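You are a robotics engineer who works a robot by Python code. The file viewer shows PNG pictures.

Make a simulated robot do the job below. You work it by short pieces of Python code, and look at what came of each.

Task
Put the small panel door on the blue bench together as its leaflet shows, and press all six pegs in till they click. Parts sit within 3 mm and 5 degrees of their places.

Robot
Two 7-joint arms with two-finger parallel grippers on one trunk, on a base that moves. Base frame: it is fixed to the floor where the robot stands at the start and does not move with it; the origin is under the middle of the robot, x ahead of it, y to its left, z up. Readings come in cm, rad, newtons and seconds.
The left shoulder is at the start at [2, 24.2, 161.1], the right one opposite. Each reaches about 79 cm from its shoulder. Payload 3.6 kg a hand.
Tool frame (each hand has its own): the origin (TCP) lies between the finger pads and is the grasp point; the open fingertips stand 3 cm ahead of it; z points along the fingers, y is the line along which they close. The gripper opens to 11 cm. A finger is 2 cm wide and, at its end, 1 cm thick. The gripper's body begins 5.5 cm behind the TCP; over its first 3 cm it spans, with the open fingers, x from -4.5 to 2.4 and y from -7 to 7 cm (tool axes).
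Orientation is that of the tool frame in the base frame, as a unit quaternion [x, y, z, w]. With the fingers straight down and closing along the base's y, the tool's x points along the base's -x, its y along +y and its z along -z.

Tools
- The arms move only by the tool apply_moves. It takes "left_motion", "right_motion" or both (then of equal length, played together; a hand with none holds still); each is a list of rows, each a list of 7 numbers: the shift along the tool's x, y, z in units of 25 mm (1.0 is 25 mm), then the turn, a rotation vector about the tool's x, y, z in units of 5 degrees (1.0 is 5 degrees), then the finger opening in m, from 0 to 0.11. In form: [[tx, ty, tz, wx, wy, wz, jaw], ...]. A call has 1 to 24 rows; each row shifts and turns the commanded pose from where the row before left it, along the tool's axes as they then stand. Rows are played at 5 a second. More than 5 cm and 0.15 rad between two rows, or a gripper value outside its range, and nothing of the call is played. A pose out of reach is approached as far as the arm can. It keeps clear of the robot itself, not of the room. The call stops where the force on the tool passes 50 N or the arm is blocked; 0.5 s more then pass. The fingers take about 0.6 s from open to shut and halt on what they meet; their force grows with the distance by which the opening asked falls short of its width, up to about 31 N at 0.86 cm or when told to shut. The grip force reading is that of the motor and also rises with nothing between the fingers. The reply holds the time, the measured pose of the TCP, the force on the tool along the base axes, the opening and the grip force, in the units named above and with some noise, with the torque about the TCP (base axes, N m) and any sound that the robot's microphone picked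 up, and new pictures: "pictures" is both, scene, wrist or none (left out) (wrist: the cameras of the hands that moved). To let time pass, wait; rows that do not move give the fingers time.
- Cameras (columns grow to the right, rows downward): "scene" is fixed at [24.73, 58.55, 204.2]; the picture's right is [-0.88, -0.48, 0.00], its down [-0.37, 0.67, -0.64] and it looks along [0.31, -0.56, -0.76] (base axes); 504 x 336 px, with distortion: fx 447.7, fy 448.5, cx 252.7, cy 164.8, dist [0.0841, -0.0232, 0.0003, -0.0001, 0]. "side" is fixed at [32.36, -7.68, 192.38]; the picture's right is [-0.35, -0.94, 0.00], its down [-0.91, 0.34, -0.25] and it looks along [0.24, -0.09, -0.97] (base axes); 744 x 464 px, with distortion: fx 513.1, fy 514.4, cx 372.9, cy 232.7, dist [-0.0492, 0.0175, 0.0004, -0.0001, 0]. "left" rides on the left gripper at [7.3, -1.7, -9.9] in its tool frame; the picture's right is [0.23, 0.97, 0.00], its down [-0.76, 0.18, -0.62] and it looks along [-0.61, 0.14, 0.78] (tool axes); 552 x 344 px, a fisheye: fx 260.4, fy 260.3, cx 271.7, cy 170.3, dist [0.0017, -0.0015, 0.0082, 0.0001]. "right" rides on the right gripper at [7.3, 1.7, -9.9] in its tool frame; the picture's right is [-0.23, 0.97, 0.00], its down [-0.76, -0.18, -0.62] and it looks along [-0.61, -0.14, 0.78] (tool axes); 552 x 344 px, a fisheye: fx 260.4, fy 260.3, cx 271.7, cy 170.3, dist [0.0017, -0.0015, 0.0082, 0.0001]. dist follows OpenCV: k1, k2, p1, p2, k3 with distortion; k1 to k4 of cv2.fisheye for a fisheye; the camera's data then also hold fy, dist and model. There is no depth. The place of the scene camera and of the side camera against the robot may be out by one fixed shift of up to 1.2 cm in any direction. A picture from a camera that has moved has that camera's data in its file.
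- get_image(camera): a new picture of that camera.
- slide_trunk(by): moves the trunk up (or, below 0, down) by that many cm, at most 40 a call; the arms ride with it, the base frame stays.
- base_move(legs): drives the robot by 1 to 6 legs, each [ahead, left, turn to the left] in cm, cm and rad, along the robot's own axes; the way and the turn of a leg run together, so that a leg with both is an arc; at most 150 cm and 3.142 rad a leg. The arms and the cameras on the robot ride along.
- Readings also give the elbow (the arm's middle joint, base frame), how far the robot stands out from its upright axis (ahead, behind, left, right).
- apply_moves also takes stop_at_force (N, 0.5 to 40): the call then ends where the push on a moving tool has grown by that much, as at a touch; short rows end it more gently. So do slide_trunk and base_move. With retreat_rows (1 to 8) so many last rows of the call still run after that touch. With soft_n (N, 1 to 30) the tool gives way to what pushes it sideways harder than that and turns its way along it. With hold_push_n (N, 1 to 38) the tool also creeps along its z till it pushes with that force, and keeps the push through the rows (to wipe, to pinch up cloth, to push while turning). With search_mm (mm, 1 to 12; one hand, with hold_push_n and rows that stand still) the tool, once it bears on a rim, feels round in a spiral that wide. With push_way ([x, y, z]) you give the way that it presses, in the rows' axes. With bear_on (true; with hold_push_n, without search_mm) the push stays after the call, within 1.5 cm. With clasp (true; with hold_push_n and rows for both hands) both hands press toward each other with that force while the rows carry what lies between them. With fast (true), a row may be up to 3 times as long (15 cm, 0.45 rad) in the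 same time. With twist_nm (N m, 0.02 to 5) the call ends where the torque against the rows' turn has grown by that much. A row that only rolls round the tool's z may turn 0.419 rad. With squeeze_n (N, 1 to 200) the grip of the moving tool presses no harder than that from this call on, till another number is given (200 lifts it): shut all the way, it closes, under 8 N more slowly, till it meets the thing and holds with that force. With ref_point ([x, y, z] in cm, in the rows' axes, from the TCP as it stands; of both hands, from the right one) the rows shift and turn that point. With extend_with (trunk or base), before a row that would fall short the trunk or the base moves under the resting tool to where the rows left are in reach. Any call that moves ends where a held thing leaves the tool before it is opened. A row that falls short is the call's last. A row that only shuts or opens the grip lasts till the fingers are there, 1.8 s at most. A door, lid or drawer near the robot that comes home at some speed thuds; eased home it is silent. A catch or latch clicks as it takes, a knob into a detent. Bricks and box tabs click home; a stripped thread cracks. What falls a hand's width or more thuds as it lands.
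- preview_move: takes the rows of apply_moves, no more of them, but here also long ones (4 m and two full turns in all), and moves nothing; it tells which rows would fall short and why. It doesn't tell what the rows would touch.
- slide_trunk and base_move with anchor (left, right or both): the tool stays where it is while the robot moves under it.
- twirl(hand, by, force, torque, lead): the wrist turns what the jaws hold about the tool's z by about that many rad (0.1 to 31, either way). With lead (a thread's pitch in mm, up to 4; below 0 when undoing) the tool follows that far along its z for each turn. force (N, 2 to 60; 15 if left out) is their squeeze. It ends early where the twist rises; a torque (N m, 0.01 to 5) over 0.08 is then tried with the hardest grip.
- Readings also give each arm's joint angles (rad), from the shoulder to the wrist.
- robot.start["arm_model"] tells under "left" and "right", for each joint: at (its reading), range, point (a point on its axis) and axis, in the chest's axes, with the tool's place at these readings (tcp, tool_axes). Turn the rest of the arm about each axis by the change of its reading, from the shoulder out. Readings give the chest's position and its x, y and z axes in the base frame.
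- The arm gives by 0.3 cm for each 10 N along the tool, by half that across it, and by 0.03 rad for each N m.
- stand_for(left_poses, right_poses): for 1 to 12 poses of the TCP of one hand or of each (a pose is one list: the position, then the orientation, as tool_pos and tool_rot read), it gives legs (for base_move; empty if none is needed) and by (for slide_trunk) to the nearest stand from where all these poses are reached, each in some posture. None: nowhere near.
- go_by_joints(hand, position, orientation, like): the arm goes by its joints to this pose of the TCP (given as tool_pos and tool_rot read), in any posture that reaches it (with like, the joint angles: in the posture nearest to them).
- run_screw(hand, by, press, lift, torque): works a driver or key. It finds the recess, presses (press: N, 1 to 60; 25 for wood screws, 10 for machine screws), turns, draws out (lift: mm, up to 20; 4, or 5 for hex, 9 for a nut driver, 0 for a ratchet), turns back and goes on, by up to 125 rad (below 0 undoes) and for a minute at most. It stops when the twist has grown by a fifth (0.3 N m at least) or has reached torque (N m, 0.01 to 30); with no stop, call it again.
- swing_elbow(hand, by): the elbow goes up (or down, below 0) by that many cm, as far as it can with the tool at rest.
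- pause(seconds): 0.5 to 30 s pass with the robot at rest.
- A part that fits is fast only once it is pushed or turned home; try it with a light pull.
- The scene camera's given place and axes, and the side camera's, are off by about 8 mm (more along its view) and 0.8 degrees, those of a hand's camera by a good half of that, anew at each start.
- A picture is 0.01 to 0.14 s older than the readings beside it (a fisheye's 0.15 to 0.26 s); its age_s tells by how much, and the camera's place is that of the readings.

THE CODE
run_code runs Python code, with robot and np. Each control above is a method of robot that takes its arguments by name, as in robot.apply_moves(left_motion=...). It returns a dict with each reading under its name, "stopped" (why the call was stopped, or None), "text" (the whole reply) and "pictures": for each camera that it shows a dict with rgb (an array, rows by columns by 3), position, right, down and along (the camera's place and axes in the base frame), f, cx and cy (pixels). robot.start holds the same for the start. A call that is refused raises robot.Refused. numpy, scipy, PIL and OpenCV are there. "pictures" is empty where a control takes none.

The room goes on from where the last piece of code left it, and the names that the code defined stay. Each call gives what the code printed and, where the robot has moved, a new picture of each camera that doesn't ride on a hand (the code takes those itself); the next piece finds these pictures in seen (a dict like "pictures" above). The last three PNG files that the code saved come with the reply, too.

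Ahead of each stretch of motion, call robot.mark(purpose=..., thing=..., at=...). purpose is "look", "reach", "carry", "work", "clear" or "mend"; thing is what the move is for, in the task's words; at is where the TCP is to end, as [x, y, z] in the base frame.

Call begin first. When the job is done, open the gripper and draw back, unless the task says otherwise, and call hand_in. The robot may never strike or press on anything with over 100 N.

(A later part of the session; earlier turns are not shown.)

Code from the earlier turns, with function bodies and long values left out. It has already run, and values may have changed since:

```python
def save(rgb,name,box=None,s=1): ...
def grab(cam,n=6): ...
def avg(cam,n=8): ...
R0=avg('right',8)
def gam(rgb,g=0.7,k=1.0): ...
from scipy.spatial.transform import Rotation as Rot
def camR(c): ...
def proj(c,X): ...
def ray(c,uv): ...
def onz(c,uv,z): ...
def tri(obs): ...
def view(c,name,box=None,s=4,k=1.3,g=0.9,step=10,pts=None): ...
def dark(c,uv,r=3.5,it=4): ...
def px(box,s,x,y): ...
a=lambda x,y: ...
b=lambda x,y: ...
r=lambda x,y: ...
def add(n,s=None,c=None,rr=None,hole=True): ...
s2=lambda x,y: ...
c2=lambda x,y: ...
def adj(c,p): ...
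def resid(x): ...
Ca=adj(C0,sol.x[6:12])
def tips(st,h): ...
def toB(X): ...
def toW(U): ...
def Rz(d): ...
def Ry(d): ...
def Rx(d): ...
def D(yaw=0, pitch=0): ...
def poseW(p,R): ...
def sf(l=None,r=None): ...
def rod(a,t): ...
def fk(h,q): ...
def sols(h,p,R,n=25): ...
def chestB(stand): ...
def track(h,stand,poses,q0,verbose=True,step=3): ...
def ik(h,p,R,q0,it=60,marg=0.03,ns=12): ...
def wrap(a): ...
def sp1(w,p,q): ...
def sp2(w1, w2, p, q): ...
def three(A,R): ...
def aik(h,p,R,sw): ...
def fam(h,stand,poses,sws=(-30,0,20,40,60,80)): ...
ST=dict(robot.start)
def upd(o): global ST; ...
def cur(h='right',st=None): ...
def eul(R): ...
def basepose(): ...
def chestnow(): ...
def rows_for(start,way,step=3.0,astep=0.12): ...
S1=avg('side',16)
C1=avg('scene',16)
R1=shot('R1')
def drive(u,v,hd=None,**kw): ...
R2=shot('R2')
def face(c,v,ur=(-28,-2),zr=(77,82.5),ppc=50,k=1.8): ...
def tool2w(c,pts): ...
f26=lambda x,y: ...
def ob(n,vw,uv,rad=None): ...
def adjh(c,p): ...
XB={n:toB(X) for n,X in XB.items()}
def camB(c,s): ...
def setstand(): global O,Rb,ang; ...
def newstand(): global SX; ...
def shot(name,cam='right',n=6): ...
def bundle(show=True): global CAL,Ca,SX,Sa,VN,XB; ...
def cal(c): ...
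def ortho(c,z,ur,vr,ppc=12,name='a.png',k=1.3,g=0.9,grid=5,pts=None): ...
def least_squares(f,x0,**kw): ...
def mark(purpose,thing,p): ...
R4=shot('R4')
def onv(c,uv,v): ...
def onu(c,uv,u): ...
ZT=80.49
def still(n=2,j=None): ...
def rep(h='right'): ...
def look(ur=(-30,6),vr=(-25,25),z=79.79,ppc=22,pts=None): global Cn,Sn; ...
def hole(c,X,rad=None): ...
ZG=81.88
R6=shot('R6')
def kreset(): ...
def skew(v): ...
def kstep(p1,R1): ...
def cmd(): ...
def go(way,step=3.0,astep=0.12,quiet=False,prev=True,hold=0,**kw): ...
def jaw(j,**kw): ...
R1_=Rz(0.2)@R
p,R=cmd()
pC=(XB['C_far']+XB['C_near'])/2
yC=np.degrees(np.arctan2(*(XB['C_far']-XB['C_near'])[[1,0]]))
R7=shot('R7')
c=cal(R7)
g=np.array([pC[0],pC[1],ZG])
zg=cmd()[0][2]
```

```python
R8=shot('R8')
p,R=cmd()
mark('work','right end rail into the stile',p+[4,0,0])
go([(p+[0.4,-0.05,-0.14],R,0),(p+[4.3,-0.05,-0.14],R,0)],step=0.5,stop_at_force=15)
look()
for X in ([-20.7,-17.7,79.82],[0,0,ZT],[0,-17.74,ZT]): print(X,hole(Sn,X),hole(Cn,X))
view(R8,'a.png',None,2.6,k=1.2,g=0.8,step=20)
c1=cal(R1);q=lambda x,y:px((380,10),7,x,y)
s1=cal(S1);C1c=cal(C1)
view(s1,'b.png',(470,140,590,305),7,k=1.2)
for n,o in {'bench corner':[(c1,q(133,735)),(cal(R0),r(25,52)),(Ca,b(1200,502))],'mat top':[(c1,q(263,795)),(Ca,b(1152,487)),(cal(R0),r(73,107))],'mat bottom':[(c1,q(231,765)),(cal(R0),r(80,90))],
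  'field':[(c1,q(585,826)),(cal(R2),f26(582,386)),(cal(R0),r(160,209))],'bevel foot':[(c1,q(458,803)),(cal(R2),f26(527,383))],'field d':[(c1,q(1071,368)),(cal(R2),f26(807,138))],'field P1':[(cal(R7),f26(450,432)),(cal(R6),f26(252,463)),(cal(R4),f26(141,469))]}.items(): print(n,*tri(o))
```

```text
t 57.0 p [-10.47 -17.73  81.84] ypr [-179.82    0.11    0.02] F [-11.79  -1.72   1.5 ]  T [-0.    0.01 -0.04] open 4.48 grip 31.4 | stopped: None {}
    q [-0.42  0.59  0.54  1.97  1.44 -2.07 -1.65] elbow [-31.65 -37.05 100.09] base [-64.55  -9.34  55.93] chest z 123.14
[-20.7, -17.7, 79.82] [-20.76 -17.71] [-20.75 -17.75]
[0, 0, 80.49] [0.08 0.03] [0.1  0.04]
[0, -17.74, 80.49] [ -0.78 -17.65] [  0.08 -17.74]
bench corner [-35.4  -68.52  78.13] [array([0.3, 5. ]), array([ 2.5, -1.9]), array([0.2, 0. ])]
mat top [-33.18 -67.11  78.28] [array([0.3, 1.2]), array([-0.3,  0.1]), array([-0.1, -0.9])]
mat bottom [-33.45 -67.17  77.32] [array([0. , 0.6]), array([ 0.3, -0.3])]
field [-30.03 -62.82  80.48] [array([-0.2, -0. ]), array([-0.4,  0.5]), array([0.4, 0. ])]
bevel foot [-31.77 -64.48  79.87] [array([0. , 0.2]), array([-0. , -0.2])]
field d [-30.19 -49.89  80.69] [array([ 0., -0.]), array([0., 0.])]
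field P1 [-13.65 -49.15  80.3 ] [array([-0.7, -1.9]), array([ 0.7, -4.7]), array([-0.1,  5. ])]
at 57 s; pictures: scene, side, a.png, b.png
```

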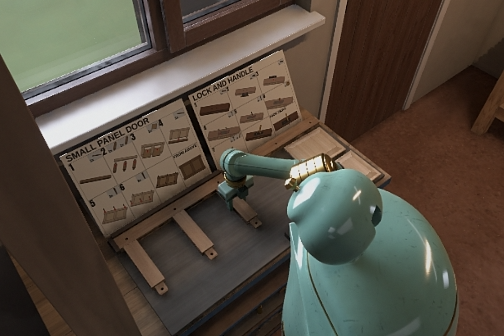

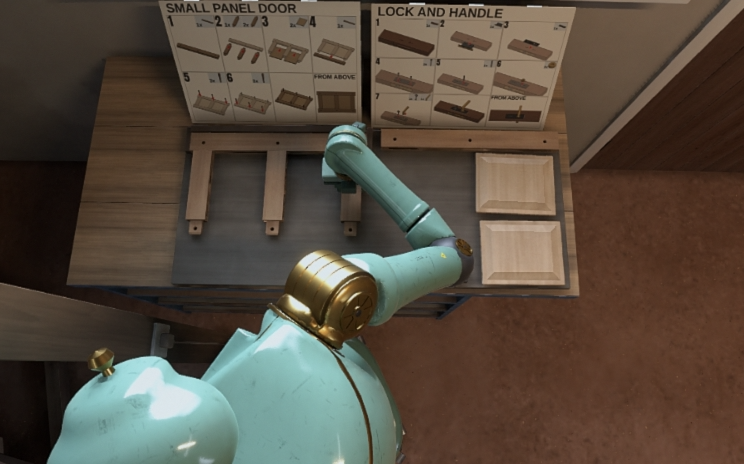

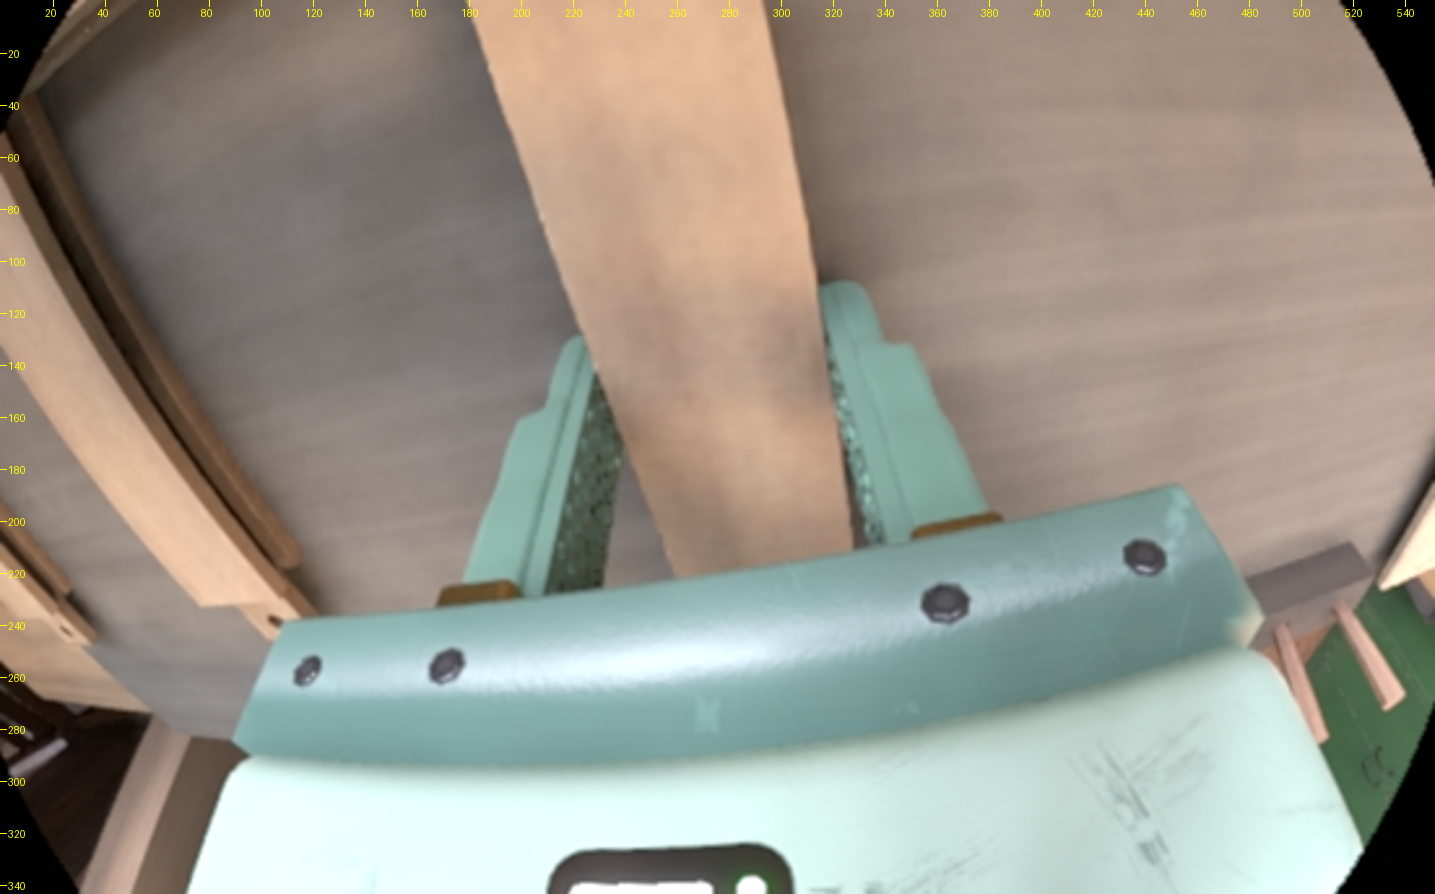

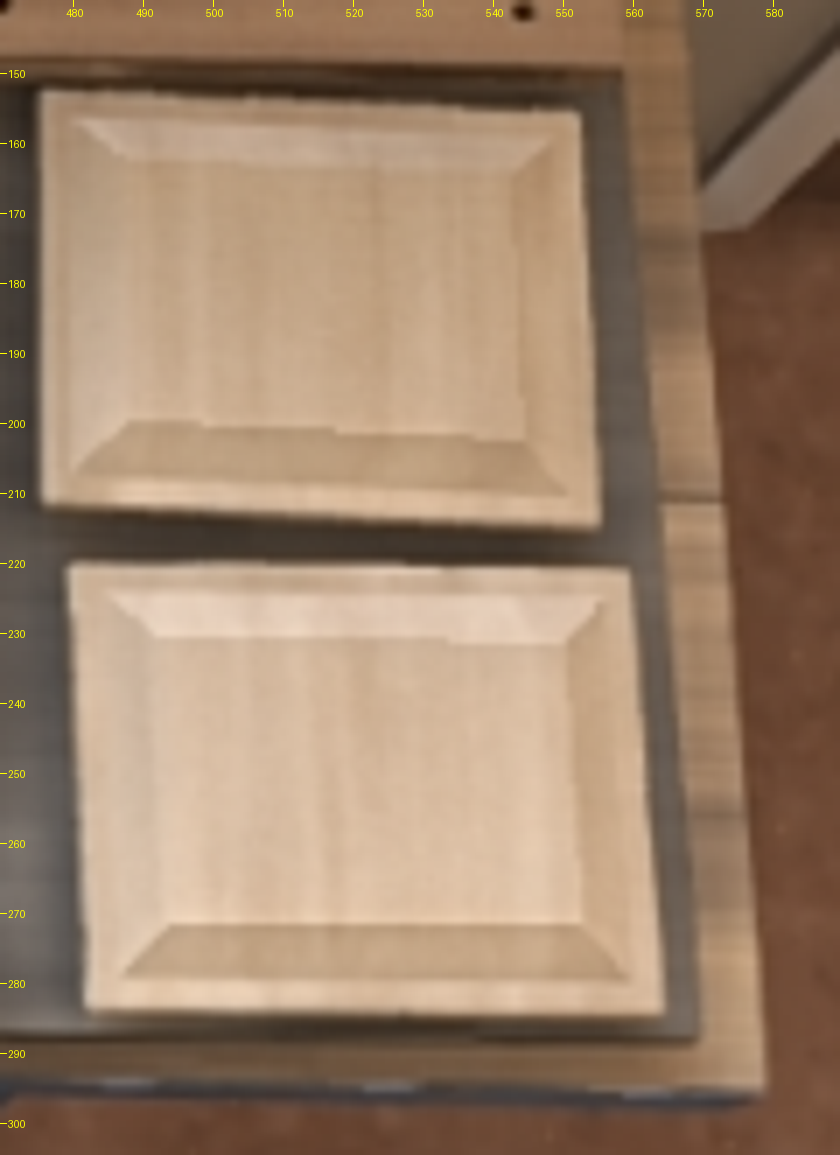

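```python
w=lambda x,y:px((470,140),7,x,y)
print('bench edge',onz(s1,[w(766,1085),w(722,480),w(690,120),w(100,1080),(280,287.3),(180,285.5)],77.5))
print('mat',onz(s1,[w(699,1037),w(660,480),w(100,1031)],78.5))
print('wood bench',onz(cal(R1),[f26(45,310),f26(310,590)],0),'green',onz(cal(R8),[f26(1390,590),f26(1300,655)],0))
def chestB(stand):
    u,v,hd,z=stand; return np.array([u,v,z])+Rz(hd)@np.array([4.1,0,0]),Rz(hd)@Ry(6.3)
RP1=np.array([[-1,0,0],[0,0,1],[0,1,0.]]).T;RP2=RP1@Rz(180)
sw=(0,25,50,75)
fam('right',(-64.5,-9.3,56,123.2),[([-25.4,-45.5,82],D(90)),([-25.4,-55,82],D(90)),([-9,-45,82],D(90)),([-9,-55,82],D(90))],sw)
for RP in (RP1,RP2):
  print('--')
  fam('right',(-65,-74,56,123.2),[([-9,-72.8,79.5],RP),([-9,-79,79.5],RP),([-25.4,-72.8,79.5],RP)],sw)
  fam('right',(-65,-62,56,123.2),[([-25.4,-72.8,79.5],RP),([-25.4,-79,79.5],RP),([-25.4,-72.8,90],RP)],sw)
  fam('right',(-84,-12,52,123.2),[([-38.5,8.9,79.5],Rz(-90)@RP),([-38.5,-8.9,79.5],Rz(-90)@RP),([-42,-8.9,90],Rz(-90)@RP)],sw)
fam('right',(-84,-12,52,123.2),[([-42,8.9,82],D(0)),([-20.6,8.9,82],D(0)),([-42,-8.9,82],D(0)),([-20.6,-8.9,82],D(0))],sw)
```

```text
bench edge [[-34.69 -69.43  77.5 ]
 [-14.42 -69.69  77.5 ]
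 [ -1.47 -69.71  77.5 ]
 [-34.73 -47.95  77.5 ]
 [-33.82  -2.1   77.5 ]
 [-33.74  20.81  77.5 ]]
mat [[-33.32 -67.    78.5 ]
 [-14.76 -67.21  78.5 ]
 [-33.3  -47.81  78.5 ]]
wood bench [[-150.32 -203.48    0.  ]
 [ -53.1  -242.8     0.  ]] green [[-202.36 -234.71    0.  ]
 [-226.65 -197.39    0.  ]]
[-25.4 -45.5  82. ]    d 39  | +1  2.2, 2.6,-0.5;  2.7, 2.4, 0.1;       --      ; -2.7, 1.6, 1.1;  | -1  1.2,-2.6,-1.4;  1.4,-2.4,-1.2;  1.4,-2.0,-1.1;  1.5,-1.6,-1.1; 
[-25.4 -55.   82. ]    d 46  | +1  2.3, 2.5,-0.5;  2.8, 2.3,-0.0;       --      ; -2.5, 1.6, 0.8;  | -1  1.0,-2.5,-1.7;  1.3,-2.3,-1.5;  1.5,-2.0,-1.4;  1.6,-1.6,-1.4; 
[ -9 -45  82]          d 47  | +1  2.3, 2.4, 0.0;       --      ;       --      ; -2.5, 1.6, 1.2;  | -1  1.0,-2.4,-1.3;  1.3,-2.2,-1.1;  1.5,-1.9,-1.0;  1.6,-1.6,-1.0; 
[ -9 -55  82]          d 54  | +1  2.5, 2.2, 0.0;       --      ;       --      ; -2.4, 1.5, 0.9;  | -1  0.9,-2.2,-1.6;  1.2,-2.0,-1.4;  1.4,-1.8,-1.4;  1.7,-1.5,-1.4; 
--
[ -9.  -72.8  79.5]    d 55  | +1 -2.3, 2.2, 2.0; -1.7, 1.9, 2.1; -1.2, 1.6, 2.1; -0.8, 1.5, 2.0;  | -1  2.4,-2.2, 0.4;  2.6,-1.9, 0.2;       --      ;       --      ; 
[ -9.  -79.   79.5]    d 57  | +1 -2.5, 2.4, 1.8; -1.9, 2.1, 1.9; -1.4, 1.9, 2.0; -1.0, 1.7, 1.9;  | -1  2.5,-2.4, 0.5;  2.6,-2.1, 0.3;       --      ;       --      ; 
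[-25.4 -72.8  79.5]    d 47  | +1 -2.5, 2.4, 1.9; -1.9, 1.9, 2.1; -1.4, 1.5, 2.1; -0.9, 1.2, 2.0;  | -1  2.5,-2.4, 0.5;  2.5,-1.9, 0.2;  2.6,-1.5,-0.1;       --      ; 
[-25.4 -72.8  79.5]    d 51  | +1       --      ; -2.6, 2.7, 1.5; -1.9, 2.2, 1.8; -1.4, 1.9, 1.9;  | -1       --      ;       --      ;  2.8,-2.2, 0.2;       --      ; 
[-25.4 -79.   79.5]    d 54  | +1       --      ;       --      ; -2.2, 2.6, 1.5; -1.6, 2.2, 1.7;  | -1       --      ;       --      ;       --      ;       --      ; 
[-25.4 -72.8  90. ]    d 42  | +1       --      ; -2.4, 2.7, 1.9; -1.7, 2.1, 2.2; -1.3, 1.7, 2.2;  | -1       --      ;       --      ;       --      ;       --      ; 
[-38.5   8.9  79.5]    d 54  | +1  0.9, 1.7,-0.2;  1.1, 2.0,-0.3;  1.3, 2.4,-0.4;  1.4, 2.8,-0.5;  | -1 -1.2,-1.7,-2.3; -0.6,-2.0,-2.1; -0.0,-2.4,-1.8;  0.7,-2.8,-1.2; 
[-38.5  -8.9  79.5]    d 46  | +1  1.0, 1.5, 0.0;  1.1, 1.9,-0.2;  1.1, 2.4,-0.4;       --      ;  | -1 -1.3,-1.5,-2.3; -0.8,-1.9,-2.1; -0.2,-2.4,-1.7;       --      ; 
[-42.   -8.9  90. ]    d 36  | +1  1.0, 1.7,-0.4;  0.9, 2.3,-0.7;       --      ;       --      ;  | -1 -1.1,-1.7,-2.5; -0.6,-2.3,-2.2;       --      ;       --      ; 
--
[ -9.  -72.8  79.5]    d 55  | +1 -2.3, 2.2,-1.1; -1.7, 1.9,-1.0; -1.2, 1.6,-1.0; -0.8, 1.5,-1.2;  | -1  2.4,-2.2,-2.8;       --      ;       --      ;       --      ; 
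[ -9.  -79.   79.5]    d 57  | +1 -2.5, 2.4,-1.4; -1.9, 2.1,-1.2; -1.4, 1.9,-1.2; -1.0, 1.7,-1.2;  | -1  2.5,-2.4,-2.6;  2.6,-2.1,-2.9;       --      ;       --      ; 
[-25.4 -72.8  79.5]    d 47  | +1 -2.5, 2.4,-1.3; -1.9, 1.9,-1.0; -1.4, 1.5,-1.0; -0.9, 1.2,-1.2;  | -1  2.5,-2.4,-2.6;       --      ;       --      ;       --      ; 
[-25.4 -72.8  79.5]    d 51  | +1       --      ; -2.6, 2.7,-1.6; -1.9, 2.2,-1.3; -1.4, 1.9,-1.3;  | -1       --      ;       --      ;  2.8,-2.2,-2.9;       --      ; 
[-25.4 -79.   79.5]    d 54  | +1       --      ;       --      ; -2.2, 2.6,-1.6; -1.6, 2.2,-1.5;  | -1       --      ;       --      ;       --      ;       --      ; 
[-25.4 -72.8  90. ]    d 42  | +1       --      ; -2.4, 2.7,-1.2; -1.7, 2.1,-0.9; -1.3, 1.7,-1.0;  | -1       --      ;       --      ;       --      ;       --      ; 
[-38.5   8.9  79.5]    d 54  | +1       --      ;  1.1, 2.0, 2.8;  1.3, 2.4, 2.7;  1.4, 2.8, 2.6;  | -1 -1.2,-1.7, 0.9; -0.6,-2.0, 1.1; -0.0,-2.4, 1.4;  0.7,-2.8, 1.9; 
[-38.5  -8.9  79.5]    d 46  | +1       --      ;  1.1, 1.9, 3.0;  1.1, 2.4, 2.7;       --      ;  | -1 -1.3,-1.5, 0.9; -0.9,-1.9, 1.0; -0.2,-2.4, 1.4;       --      ; 
[-42.   -8.9  90. ]    d 36  | +1  1.0, 1.7, 2.7;  0.9, 2.3, 2.4;       --      ;       --      ;  | -1 -1.1,-1.7, 0.6; -0.6,-2.3, 0.9;       --      ;       --      ; 
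[-42.    8.9  82. ]    d 43  | +1       --      ;  2.6, 2.4,-2.7;       --      ; -2.7, 1.7,-1.8;  | -1  1.0,-2.6, 2.0;  1.3,-2.4, 2.3;  1.4,-2.1, 2.4;  1.5,-1.7, 2.4; 
[-20.6   8.9  82. ]    d 56  | +1       --      ;       --      ;       --      ; -2.4, 1.6,-2.4;  | -1  0.7,-2.1, 1.4;  1.1,-2.0, 1.5;  1.4,-1.8, 1.6;  1.6,-1.6, 1.6; 
[-42.   -8.9  82. ]    d 32  | +1  2.1, 2.6, 2.7;       --      ;       --      ;       --      ;  | -1  1.1,-2.6, 1.7;  1.3,-2.5, 2.0;  1.4,-2.1, 2.2;  1.3,-1.7, 2.3; 
[-20.6  -8.9  82. ]    d 48  | +1  2.3, 2.4, 2.6;       --      ;       --      ; -2.5, 1.6,-2.5;  | -1  1.0,-2.4, 1.3;  1.3,-2.3, 1.5;  1.4,-2.0, 1.6;  1.6,-1.6, 1.6;
at 57 s; pictures: none, as the robot has not moved
```

```python
p,R=cmd()
mark('clear','right end rail of the door',p)
jaw(7.0)
mark('reach','near panel',[-25.4,-45.3,81.9])
go([(p+[-0.5,-0.3,3.4],D(176),7),([-21,-41,85.5],D(98),7),([-25.2,-45,83.5],D(90),7),([-25.4,-45.3,81.95],D(90),7)],step=4.5,astep=0.14,hold=1)
R9=shot('R9');c=cal(R9)
view(c,'c.png',None,2.6,k=1.1,g=0.9,step=20,pts=proj(c,list(XB.values())))
print({n:XB[n] for n in XB if n[0]=='P'})
```

```text
t 58.8 p [-10.46 -17.74  81.84] ypr [-179.82    0.23    0.04] F [ 1.38  0.32 -0.4 ] mean [-0.09  0.52 -0.58] T [ 0.    0.   -0.03] open 6.95 grip 0.0 | stopped: None {}
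    q [-0.43  0.59  0.54  1.98  1.44 -2.07 -1.64] elbow [-31.7  -37.28 100.44] base [-64.53  -9.33  55.93] chest z 123.2
t 62.1 p [-25.48 -45.25  81.85] ypr [90.04  0.03  0.25] F [ 0.28  0.11 -0.1 ]  T [-0.03 -0.02 -0.04] open 6.95 grip 0.0 | stopped: None {}
    q [-0.83 -0.03  1.25  1.94  1.46 -1.85 -1.11] elbow [-53.89 -39.65 104.17] base [-64.53  -9.33  55.93] chest z 123.23
{'P1a': array([ -1.63, -46.88,  79.62]), 'P1b': array([ -2.16, -65.15,  79.62]), 'P1c': array([-16.75, -64.67,  79.61]), 'P1d': array([-16.15, -46.38,  79.62]), 'P2a': array([-18.25, -47.15,  79.62]), 'P2b': array([-18.16, -65.52,  79.62]), 'P2c': array([-32.72, -65.52,  79.62]), 'P2d': array([-32.71, -47.18,  79.62])}
at 62 s; pictures: scene, side, c.png
```

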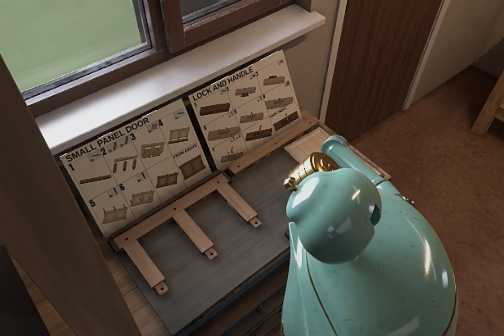

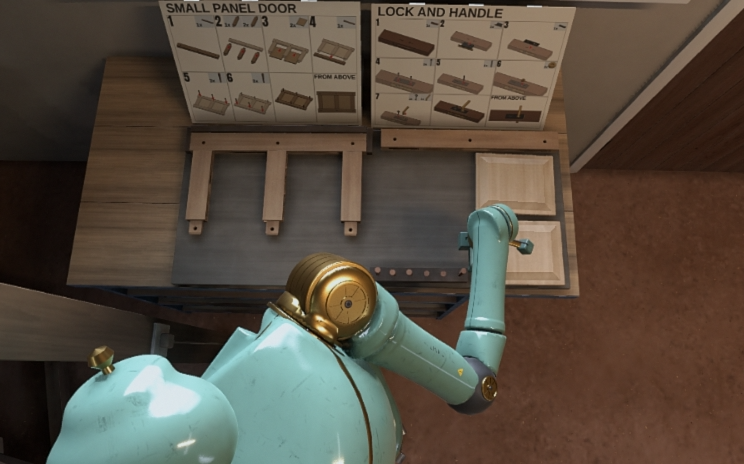

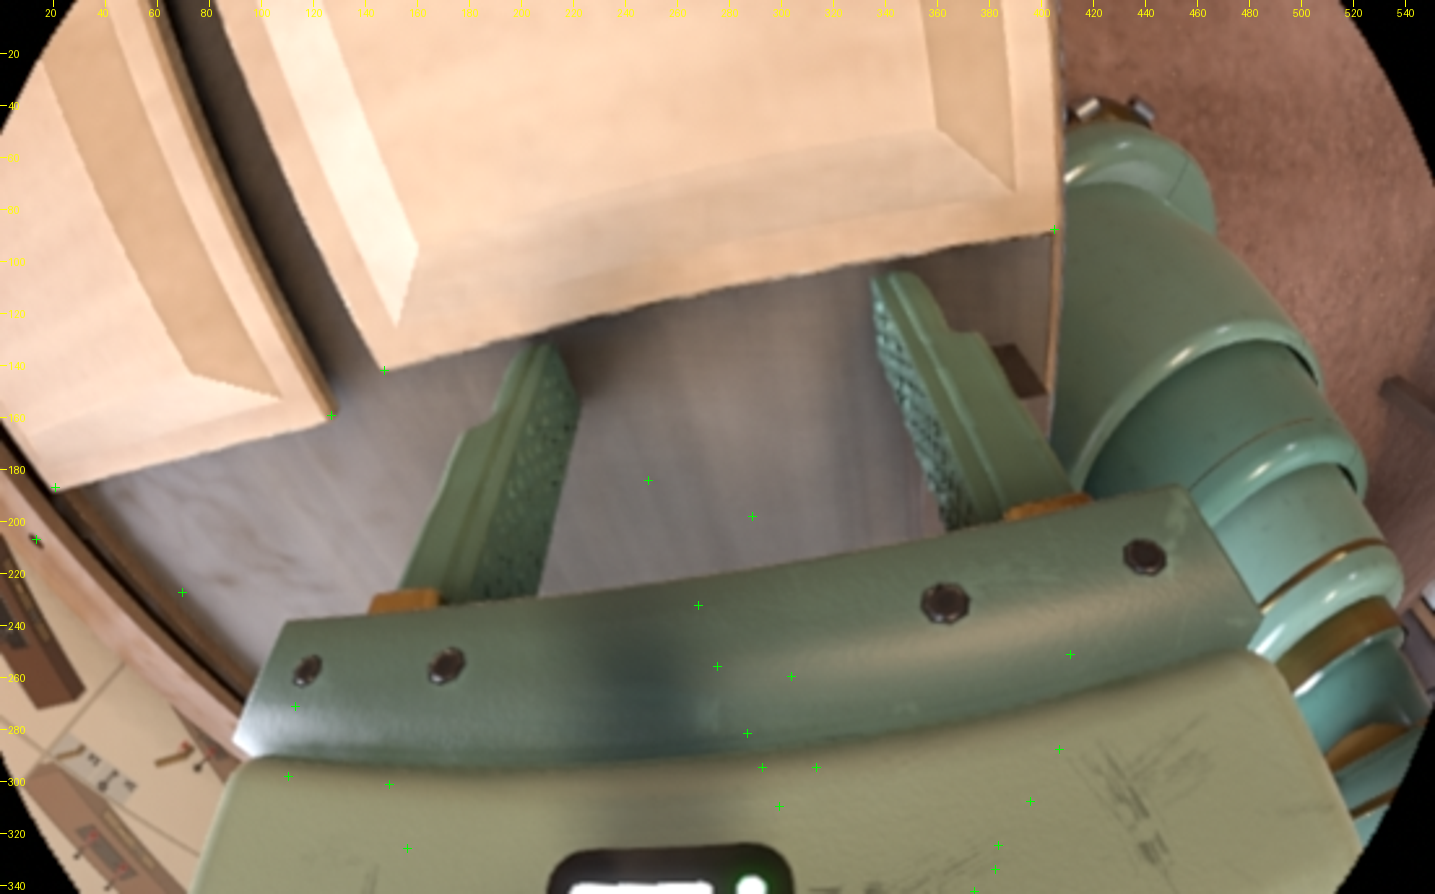

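```python
mark('work','near panel, slid to overhang for a grip',[-25.4,-54.7,81.95])
go([([-25.4,-54.7,81.95],D(90),7)],step=0.6,stop_at_force=10)
Sn=cal(avg('side',4));ortho(Sn,79.65,(-38,6),(-80,-35),22,'a.png')
R10=shot('R10');c=cal(R10)
ortho(c,79.65,(-38,6),(-70,-35),22,'b.png',k=1)
```

```text
t 66.5 p [-25.52 -54.68  81.94] ypr [90.04  0.03  0.25] F [-0.16  1.23  1.  ]  T [ 0.03 -0.03  0.04] open 6.95 grip 0.5 | stopped: None {}
    q [-0.87  0.08  1.38  1.61  1.52 -1.78 -1.4 ] elbow [-51.04 -41.58 105.32] base [-64.53  -9.33  55.93] chest z 123.18
at 66 s; pictures: scene, side, a.png, b.png
```

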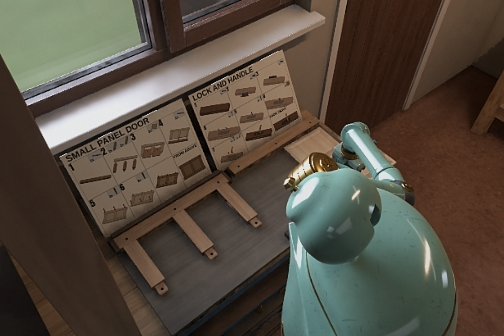

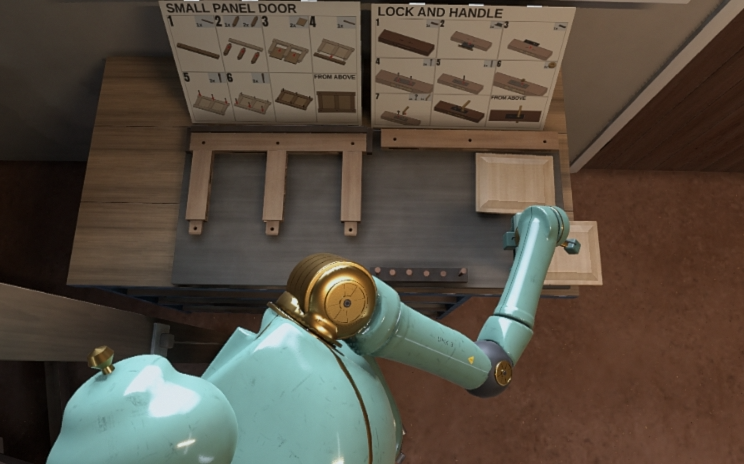

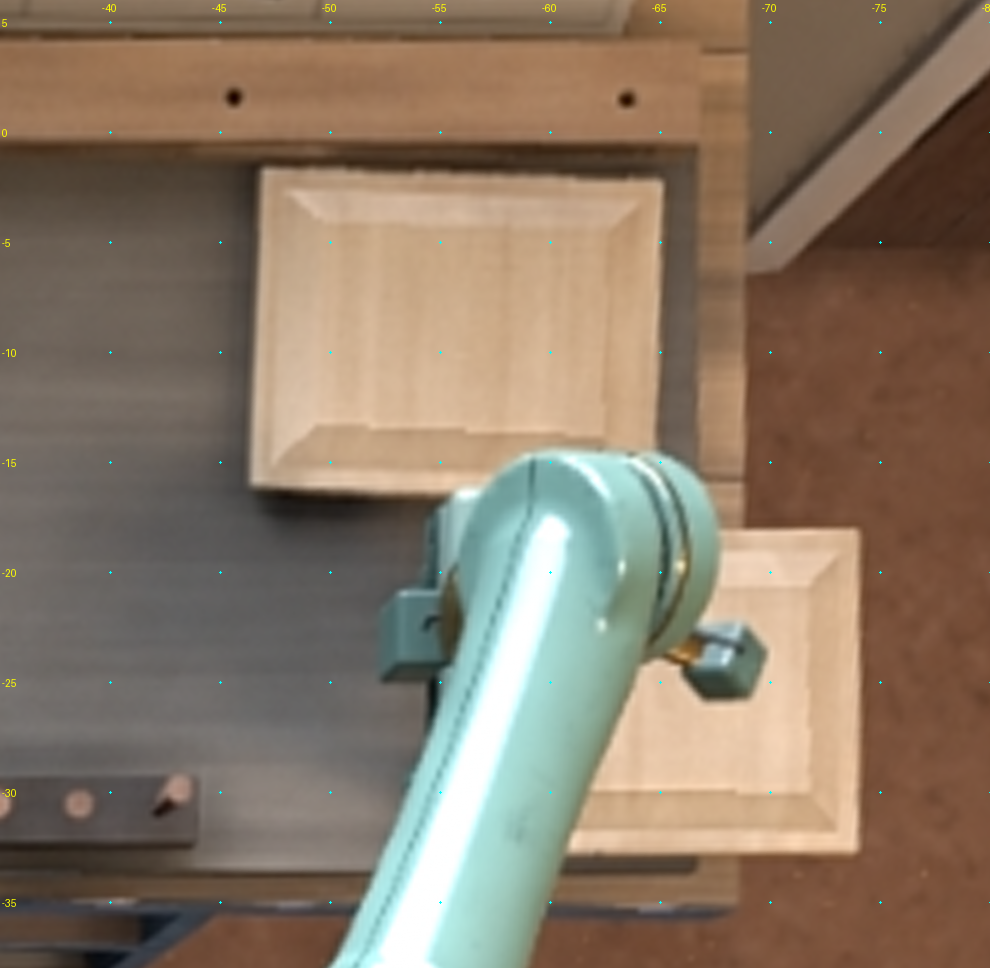

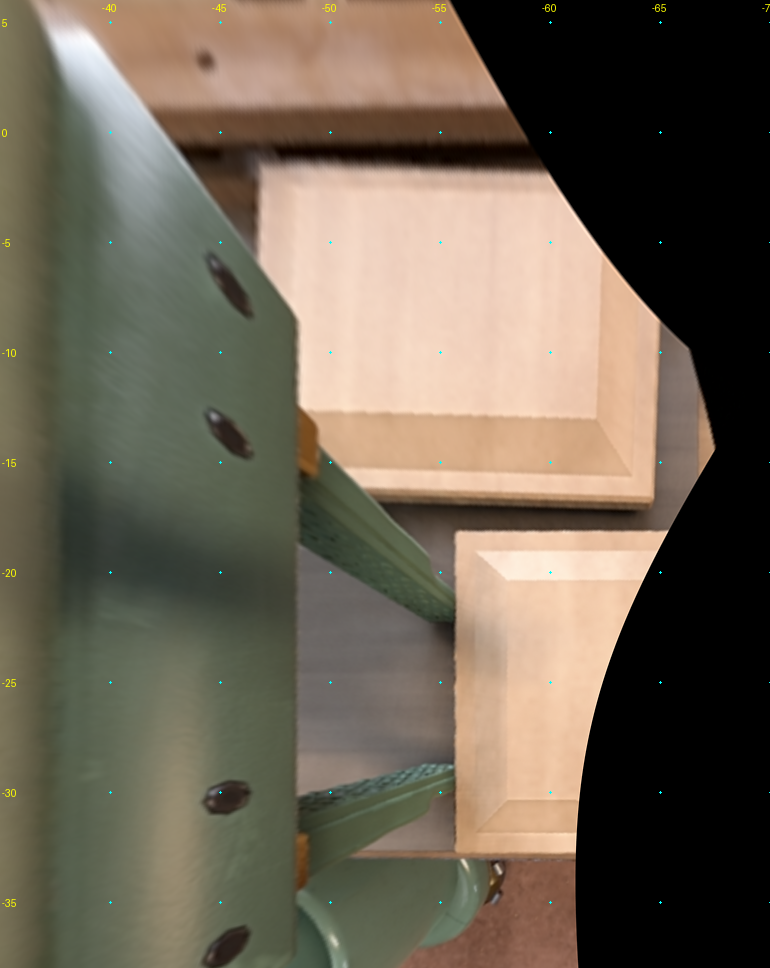

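```python
mark('reach','far panel',[-9.1,-44.7,81.95])
go([([-25,-53.3,83.5],D(90),7),([-21.5,-50,85],D(90),7),([-11,-45,84],D(90),7),([-9.1,-44.7,81.95],D(90),7,1.6)],step=4,hold=1)
c=cal(shot('R11'));ortho(c,79.65,(-25,6),(-60,-35),22,'b.png',k=1)
if abs(cur()[0][1]+44.7)<0.4 and np.linalg.norm(ST['right_contact_force'])<3:
    mark('work','far panel, slid to overhang for a grip',[-9.1,-54.8,81.95])
    go([([-9.1,-54.8,81.95],D(90),7)],step=0.6,stop_at_force=10)
Sn=cal(avg('side',4));ortho(Sn,79.65,(-38,6),(-80,-35),22,'a.png')
sw=(0,15,30,50)
for v in (-76,-82,-88):
    print(v);fam('right',(-64.8,v,56,123.2),[([-10,-54,87],D(90)),([-9,-72.8,79.5],RP1),([-9,-79,79.5],RP1),([-10,-80,88],RP1),([-25.4,-72.8,79.5],RP1),([-25.4,-79,79.5],RP1),([-25.4,-73,88],RP1)],sw)
```

```text
t 68.6 p [ -9.08 -44.71  81.76] ypr [89.94  0.09 -0.06] F [-0.24 -0.2  -0.4 ]  T [-0.05 -0.03  0.01] open 6.95 grip 0.0 | stopped: None {}
    q [-0.69  0.47  1.15  1.52  1.5  -1.86 -0.99] elbow [-37.85 -42.17 103.87] base [-64.53  -9.33  55.93] chest z 123.16
t 73.3 p [ -9.04 -54.5   81.88] ypr [89.94  0.19 -0.13] F [-0.81  0.97  0.2 ]  T [ 0.01 -0.04  0.  ] open 6.95 grip 0.0 | stopped: None {}
    q [-0.72  0.57  1.29  1.14  1.51 -1.76 -1.35] elbow [-35.58 -43.46 105.8 ] base [-64.53  -9.33  55.93] chest z 123.16
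-76
[-10 -54  87]          d 47  | +1  2.0, 2.7, 1.2;  2.4, 2.6, 1.5;  2.7, 2.5, 1.8;       --      ;  | -1  1.2,-2.7, 0.4;  1.4,-2.6, 0.5;  1.5,-2.5, 0.6;  1.6,-2.2, 0.6; 
[ -9.  -72.8  79.5]    d 55  | +1 -2.2, 2.1, 2.1; -1.9, 1.9, 2.1; -1.6, 1.7, 2.2; -1.2, 1.5, 2.1;  | -1  2.3,-2.1, 0.3;  2.5,-1.9, 0.2;  2.6,-1.7, 0.1;       --      ; 
[ -9.  -79.   79.5]    d 56  | +1 -2.5, 2.4, 1.8; -2.1, 2.1, 2.0; -1.8, 2.0, 2.0; -1.4, 1.8, 2.0;  | -1  2.4,-2.4, 0.5;  2.5,-2.1, 0.3;  2.7,-2.0, 0.2;       --      ; 
[-10 -80  88]          d 49  | +1 -2.4, 2.4, 2.1; -2.0, 2.1, 2.3; -1.7, 1.9, 2.4; -1.3, 1.6, 2.4;  | -1  2.6,-2.4, 0.9;  2.6,-2.1, 0.7;  2.6,-1.9, 0.5;  2.8,-1.6, 0.2; 
[-25.4 -72.8  79.5]    d 47  | +1 -2.3, 2.2, 2.0; -2.0, 1.9, 2.1; -1.7, 1.7, 2.2; -1.3, 1.4, 2.1;  | -1  2.4,-2.2, 0.4;  2.4,-1.9, 0.2;  2.5,-1.7, 0.0;  2.6,-1.4,-0.2; 
[-25.4 -79.   79.5]    d 48  | +1       --      ; -2.4, 2.4, 1.8; -2.0, 2.1, 2.0; -1.6, 1.8, 2.1;  | -1  2.7,-2.8, 0.8;  2.6,-2.4, 0.5;  2.6,-2.1, 0.3;  2.7,-1.8, 0.0; 
[-25.4 -73.   88. ]    d 39  | +1       --      ; -2.0, 1.9, 2.4; -1.7, 1.7, 2.4; -1.4, 1.3, 2.4;  | -1       --      ;  2.4,-1.9, 0.5;  2.4,-1.7, 0.3;  2.5,-1.3, 0.0; 
-82
[-10 -54  87]          d 51  | +1  2.2, 2.5, 1.5;  2.5, 2.4, 1.7;  2.8, 2.3, 1.9;       --      ;  | -1  1.0,-2.5, 0.3;  1.2,-2.4, 0.4;  1.4,-2.3, 0.5;  1.5,-2.1, 0.5; 
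[ -9.  -72.8  79.5]    d 54  | +1 -2.1, 1.9, 2.2; -1.7, 1.7, 2.2; -1.4, 1.5, 2.2; -1.0, 1.3, 2.2;  | -1  2.3,-1.9, 0.2;  2.4,-1.7, 0.1;  2.6,-1.5,-0.0;       --      ; 
[ -9.  -79.   79.5]    d 55  | +1 -2.2, 2.1, 2.1; -1.9, 1.9, 2.1; -1.6, 1.7, 2.2; -1.2, 1.5, 2.1;  | -1  2.3,-2.1, 0.3;  2.5,-1.9, 0.2;  2.6,-1.7, 0.1;       --      ; 
[-10 -80  88]          d 48  | +1 -2.2, 2.1, 2.4; -1.9, 1.9, 2.5; -1.6, 1.6, 2.5; -1.2, 1.4, 2.5;  | -1  2.4,-2.1, 0.7;  2.4,-1.9, 0.5;  2.5,-1.6, 0.4;  2.7,-1.4, 0.1; 
[-25.4 -72.8  79.5]    d 46  | +1 -2.0, 1.8, 2.2; -1.7, 1.5, 2.3; -1.4, 1.3, 2.2; -1.0, 1.1, 2.1;  | -1  2.3,-1.8, 0.2;  2.3,-1.5, 0.0;  2.5,-1.3,-0.2;  2.7,-1.1,-0.4; 
[-25.4 -79.   79.5]    d 47  | +1 -2.3, 2.2, 2.0; -2.0, 1.9, 2.1; -1.7, 1.7, 2.2; -1.3, 1.4, 2.1;  | -1  2.4,-2.2, 0.4;  2.4,-1.9, 0.2;  2.5,-1.7, 0.0;  2.6,-1.4,-0.2; 
[-25.4 -73.   88. ]    d 39  | +1 -2.0, 1.8, 2.5; -1.8, 1.5, 2.5; -1.5, 1.2, 2.6; -1.1, 0.9, 2.5;  | -1  2.2,-1.8, 0.4;  2.2,-1.5, 0.3;  2.3,-1.2, 0.1;  2.5,-0.9,-0.2; 
-88
[-10 -54  87]          d 56  | +1  2.4, 2.2, 1.7;  2.6, 2.2, 1.9;       --      ;       --      ;  | -1  0.8,-2.2, 0.2;  1.0,-2.2, 0.3;  1.2,-2.1, 0.3;  1.5,-2.0, 0.4; 
[ -9.  -72.8  79.5]    d 54  | +1 -1.9, 1.6, 2.3; -1.6, 1.5, 2.3; -1.3, 1.3, 2.3; -0.9, 1.2, 2.2;  | -1  2.2,-1.6, 0.1;  2.4,-1.5, 0.0;  2.6,-1.3,-0.1;       --      ; 
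[ -9.  -79.   79.5]    d 54  | +1 -2.1, 1.9, 2.2; -1.7, 1.7, 2.2; -1.4, 1.5, 2.2; -1.0, 1.3, 2.2;  | -1  2.3,-1.9, 0.2;  2.4,-1.7, 0.1;  2.6,-1.5,-0.0;       --      ; 
[-10 -80  88]          d 47  | +1 -2.1, 1.9, 2.5; -1.8, 1.6, 2.6; -1.5, 1.4, 2.6; -1.1, 1.2, 2.5;  | -1  2.3,-1.9, 0.6;  2.3,-1.6, 0.4;  2.5,-1.4, 0.3;  2.7,-1.2, 0.0; 
[-25.4 -72.8  79.5]    d 47  | +1 -1.7, 1.4, 2.3; -1.5, 1.2, 2.3; -1.1, 1.0, 2.3; -0.6, 0.8, 2.0;  | -1  2.2,-1.4,-0.0;  2.3,-1.2,-0.2;  2.5,-1.0,-0.4;       --      ; 
[-25.4 -79.   79.5]    d 46  | +1 -2.0, 1.8, 2.2; -1.7, 1.5, 2.2; -1.4, 1.3, 2.2; -1.0, 1.1, 2.1;  | -1  2.3,-1.8, 0.2;  2.3,-1.5, 0.0;  2.5,-1.3,-0.2;  2.7,-1.1,-0.4; 
[-25.4 -73.   88. ]    d 39  | +1 -1.9, 1.4, 2.6; -1.6, 1.1, 2.7; -1.3, 0.9, 2.6; -0.8, 0.6, 2.4;  | -1  2.1,-1.4, 0.3;  2.1,-1.1, 0.1;  2.3,-0.9,-0.0;  2.6,-0.6,-0.4;
at 73 s; pictures: scene, side, b.png, a.png
```

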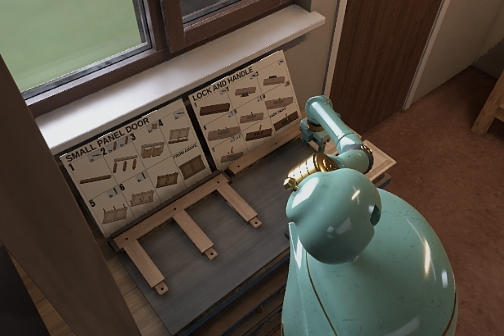

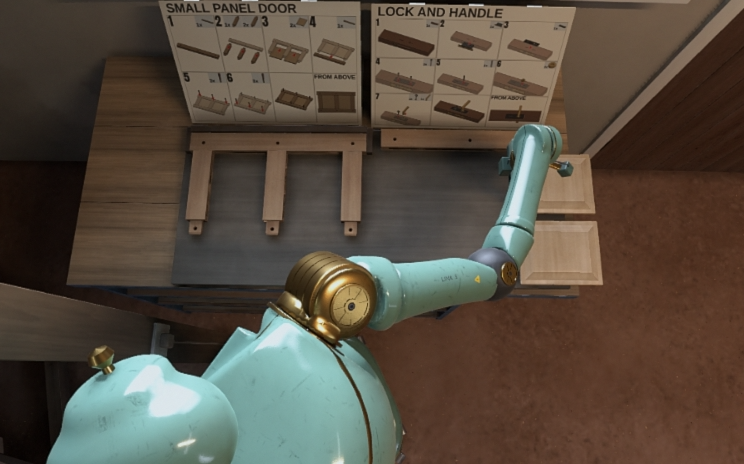

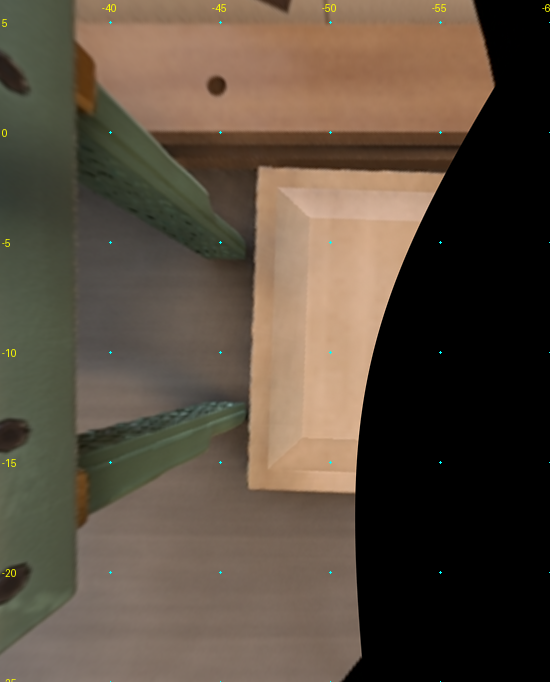

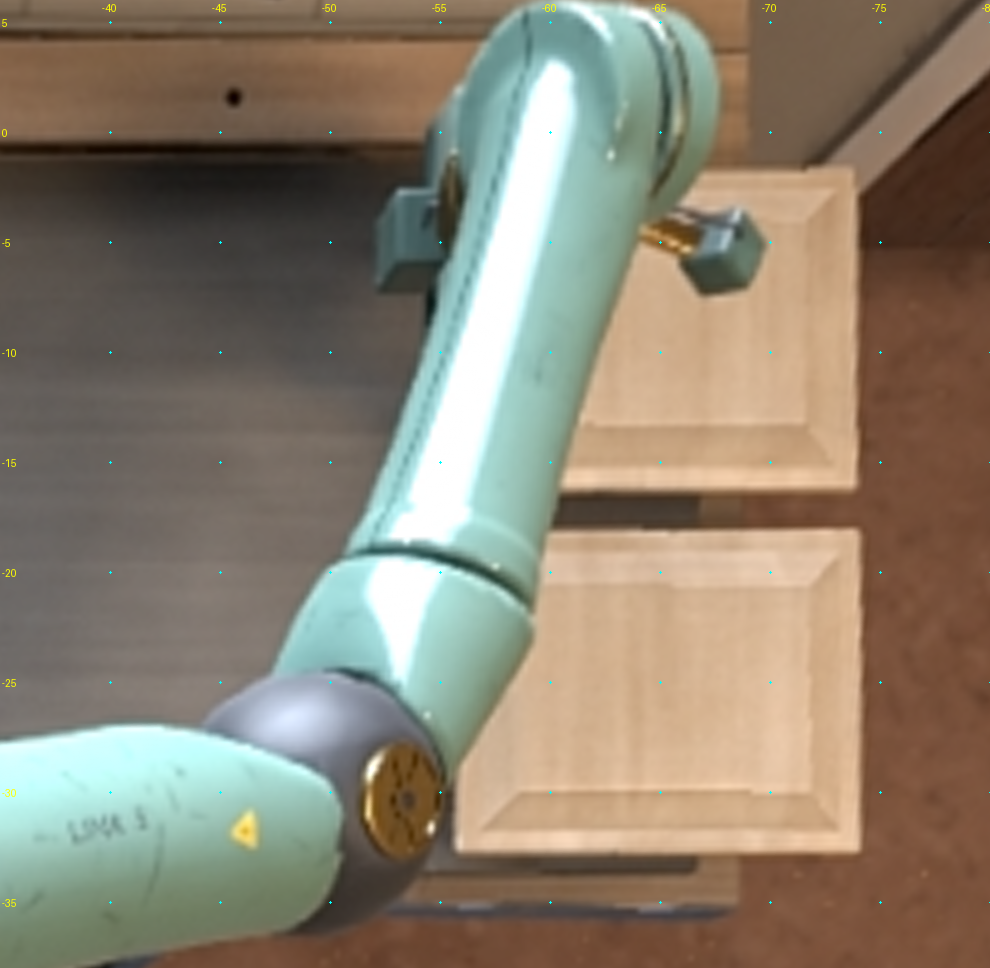

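```python
mark('reach','far panel',[-9,-79,79.5])
go([([-9.1,-53.7,83.6],D(90),7),([-9.3,-53.8,85.6],D(84),7),([-10,-56,87.5],D(55),6)],step=4,astep=0.14)
drive(-65.3,-81,anchor='right');kreset();rep();print(ST['text'])
def slerp(R0_,R1_,s): return R0_@Rot.from_rotvec(s*Rot.from_matrix(R0_.T@R1_).as_rotvec()).as_matrix()
p,R=cmd()
way=[([-9.5,-78,87.5],slerp(R,RP1,0.7),5),([-9,-79,79.5],RP1,5)]
print(robot.preview_move(right_motion=rows_for(cmd(),way+[([-9,-72.9,79.5],RP1,5)],4,0.13))['text'])
```

```text
t 74.9 p [-10.   -55.87  87.51] ypr [54.74  0.19 -0.18] F [ 0.13 -0.06  0.2 ]  T [-0.03  0.02  0.03] open 5.97 grip 0.1 | stopped: None {}
    q [-0.85  0.56  1.39  1.26  1.65 -1.9  -0.65] elbow [-36.66 -45.12 108.22] base [-64.53  -9.33  55.93] chest z 123.22
t 84.1 p [-10.02 -55.6   87.54] ypr [55.35  0.11 -0.03] F [ 0.54 -0.    0.1 ]  T [-0.04  0.01 -0.03] open 5.97 grip 0.0 | stopped: None {'cut short': 'leg 1'}
    q [-0.5   0.93  0.46  2.06  1.64 -1.96  0.81] elbow [-24.34 -80.63 106.85] base [-65.23 -51.55  56.56] chest z 123.15
time: 84.1
left_tool_pos: [1.16, 4.13, 66.09]
left_tool_rot: [-0.302, 0.953, 0.001, 0.0]
left_contact_force: [-0.4, -0.7, -0.3]
left_ft_torque: [0.01, 0.0, -0.01]
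left_opening: 11.0
left_grasp_force: 0.0
left_joint angles: [-0.588, 0.644, -0.347, 1.939, 0.592, -1.244, 0.915]
left_elbow: [-22.41, 2.46, 101.64]
right_tool_pos: [58.33, -51.11, 87.54]
right_tool_rot: [-0.292, 0.956, 0.0, 0.001]
right_contact_force: [0.5, -0.2, 0.1]
right_ft_torque: [-0.03, 0.02, -0.03]
right_opening: 5.97
right_grasp_force: 0.0
right_joint angles: [-0.496, 0.93, 0.456, 2.063, 1.642, -1.962, 0.81]
right_elbow: [35.88, -69.19, 106.85]
trunk travel left (down, up): [-34.5, 41.8]
robot x, y, heading: [8.4, -27.21, 0.614]
stands out: [32.9, 30.6, 49.7, 56.9]
chest position: [11.79, -24.97, 123.15]
chest axes: [[0.8136, 0.571, -0.1098], [-0.5745, 0.8185, 0.0001], [0.0899, 0.0629, 0.994]]
cut short: leg 1
right hand would fall short: row 11, 12, 13, 14, 15 (row 11: joint 5 at its end (1 is at the shoulder); short by 1.3 cm and 0.087 rad; the last pose is in reach with the trunk moved by -15.0 cm; with extend_with the robot looks for a place from which the rows are in reach)
at 84 s; pictures: scene, side
```

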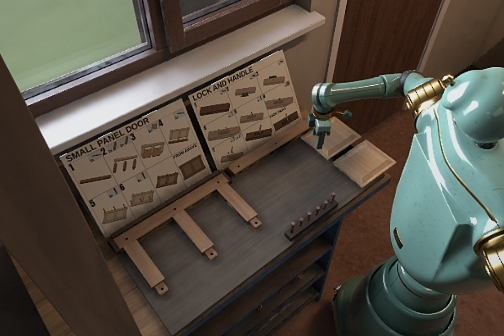

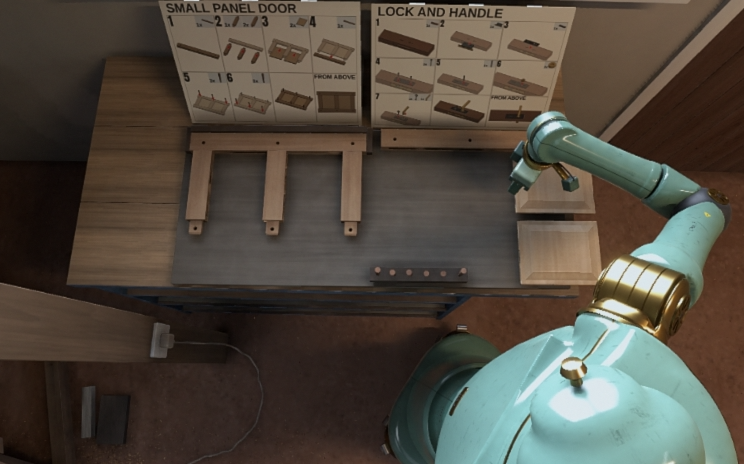

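```python
drive(-65.2,-81);kreset();rep()
p,R=cmd()
go([([-9.5,-82,84],slerp(R,RP1,0.55),5),([-9,-78.5,79.5],RP1,5)],step=4,astep=0.13,hold=1)
c=cal(shot('R12'));view(c,'a.png',None,2.6,k=1.1,g=0.85,step=20,pts=proj(c,[[-1.65,-73.9,79.75],[-16.25,-73.9,79.75],[-18.1,-74.1,79.75],[-9,-69.7,77.5],[-9,-67.1,78.5],[-16,-69.7,77.5],[-16,-67.1,78.5]]))
```

```text
t 86.5 p [-10.13 -84.93  87.45] ypr [55.57  0.03  0.11] F [-0.19 -1.15 -0.1 ]  T [ 0.04 -0.05  0.01] open 5.97 grip 0.0 | stopped: None {}
    q [-0.5   0.93  0.46  2.06  1.64 -1.96  0.81] elbow [ -24.45 -109.81  107.  ] base [-64.91 -80.98  56.74] chest z 123.14
t 90.0 p [ -8.95 -78.32  79.57] ypr [-0.06  0.25 89.97] F [ 0.11  0.26 -0.5 ]  T [0.02 0.03 0.04] open 4.98 grip 0.0 | stopped: None {}
    q [-0.09  0.32  0.73  1.03  2.57 -1.78  0.11] elbow [-34.07 -98.6   94.3 ] base [-64.91 -80.94  56.74] chest z 123.32
at 90 s; pictures: scene, side, a.png
```

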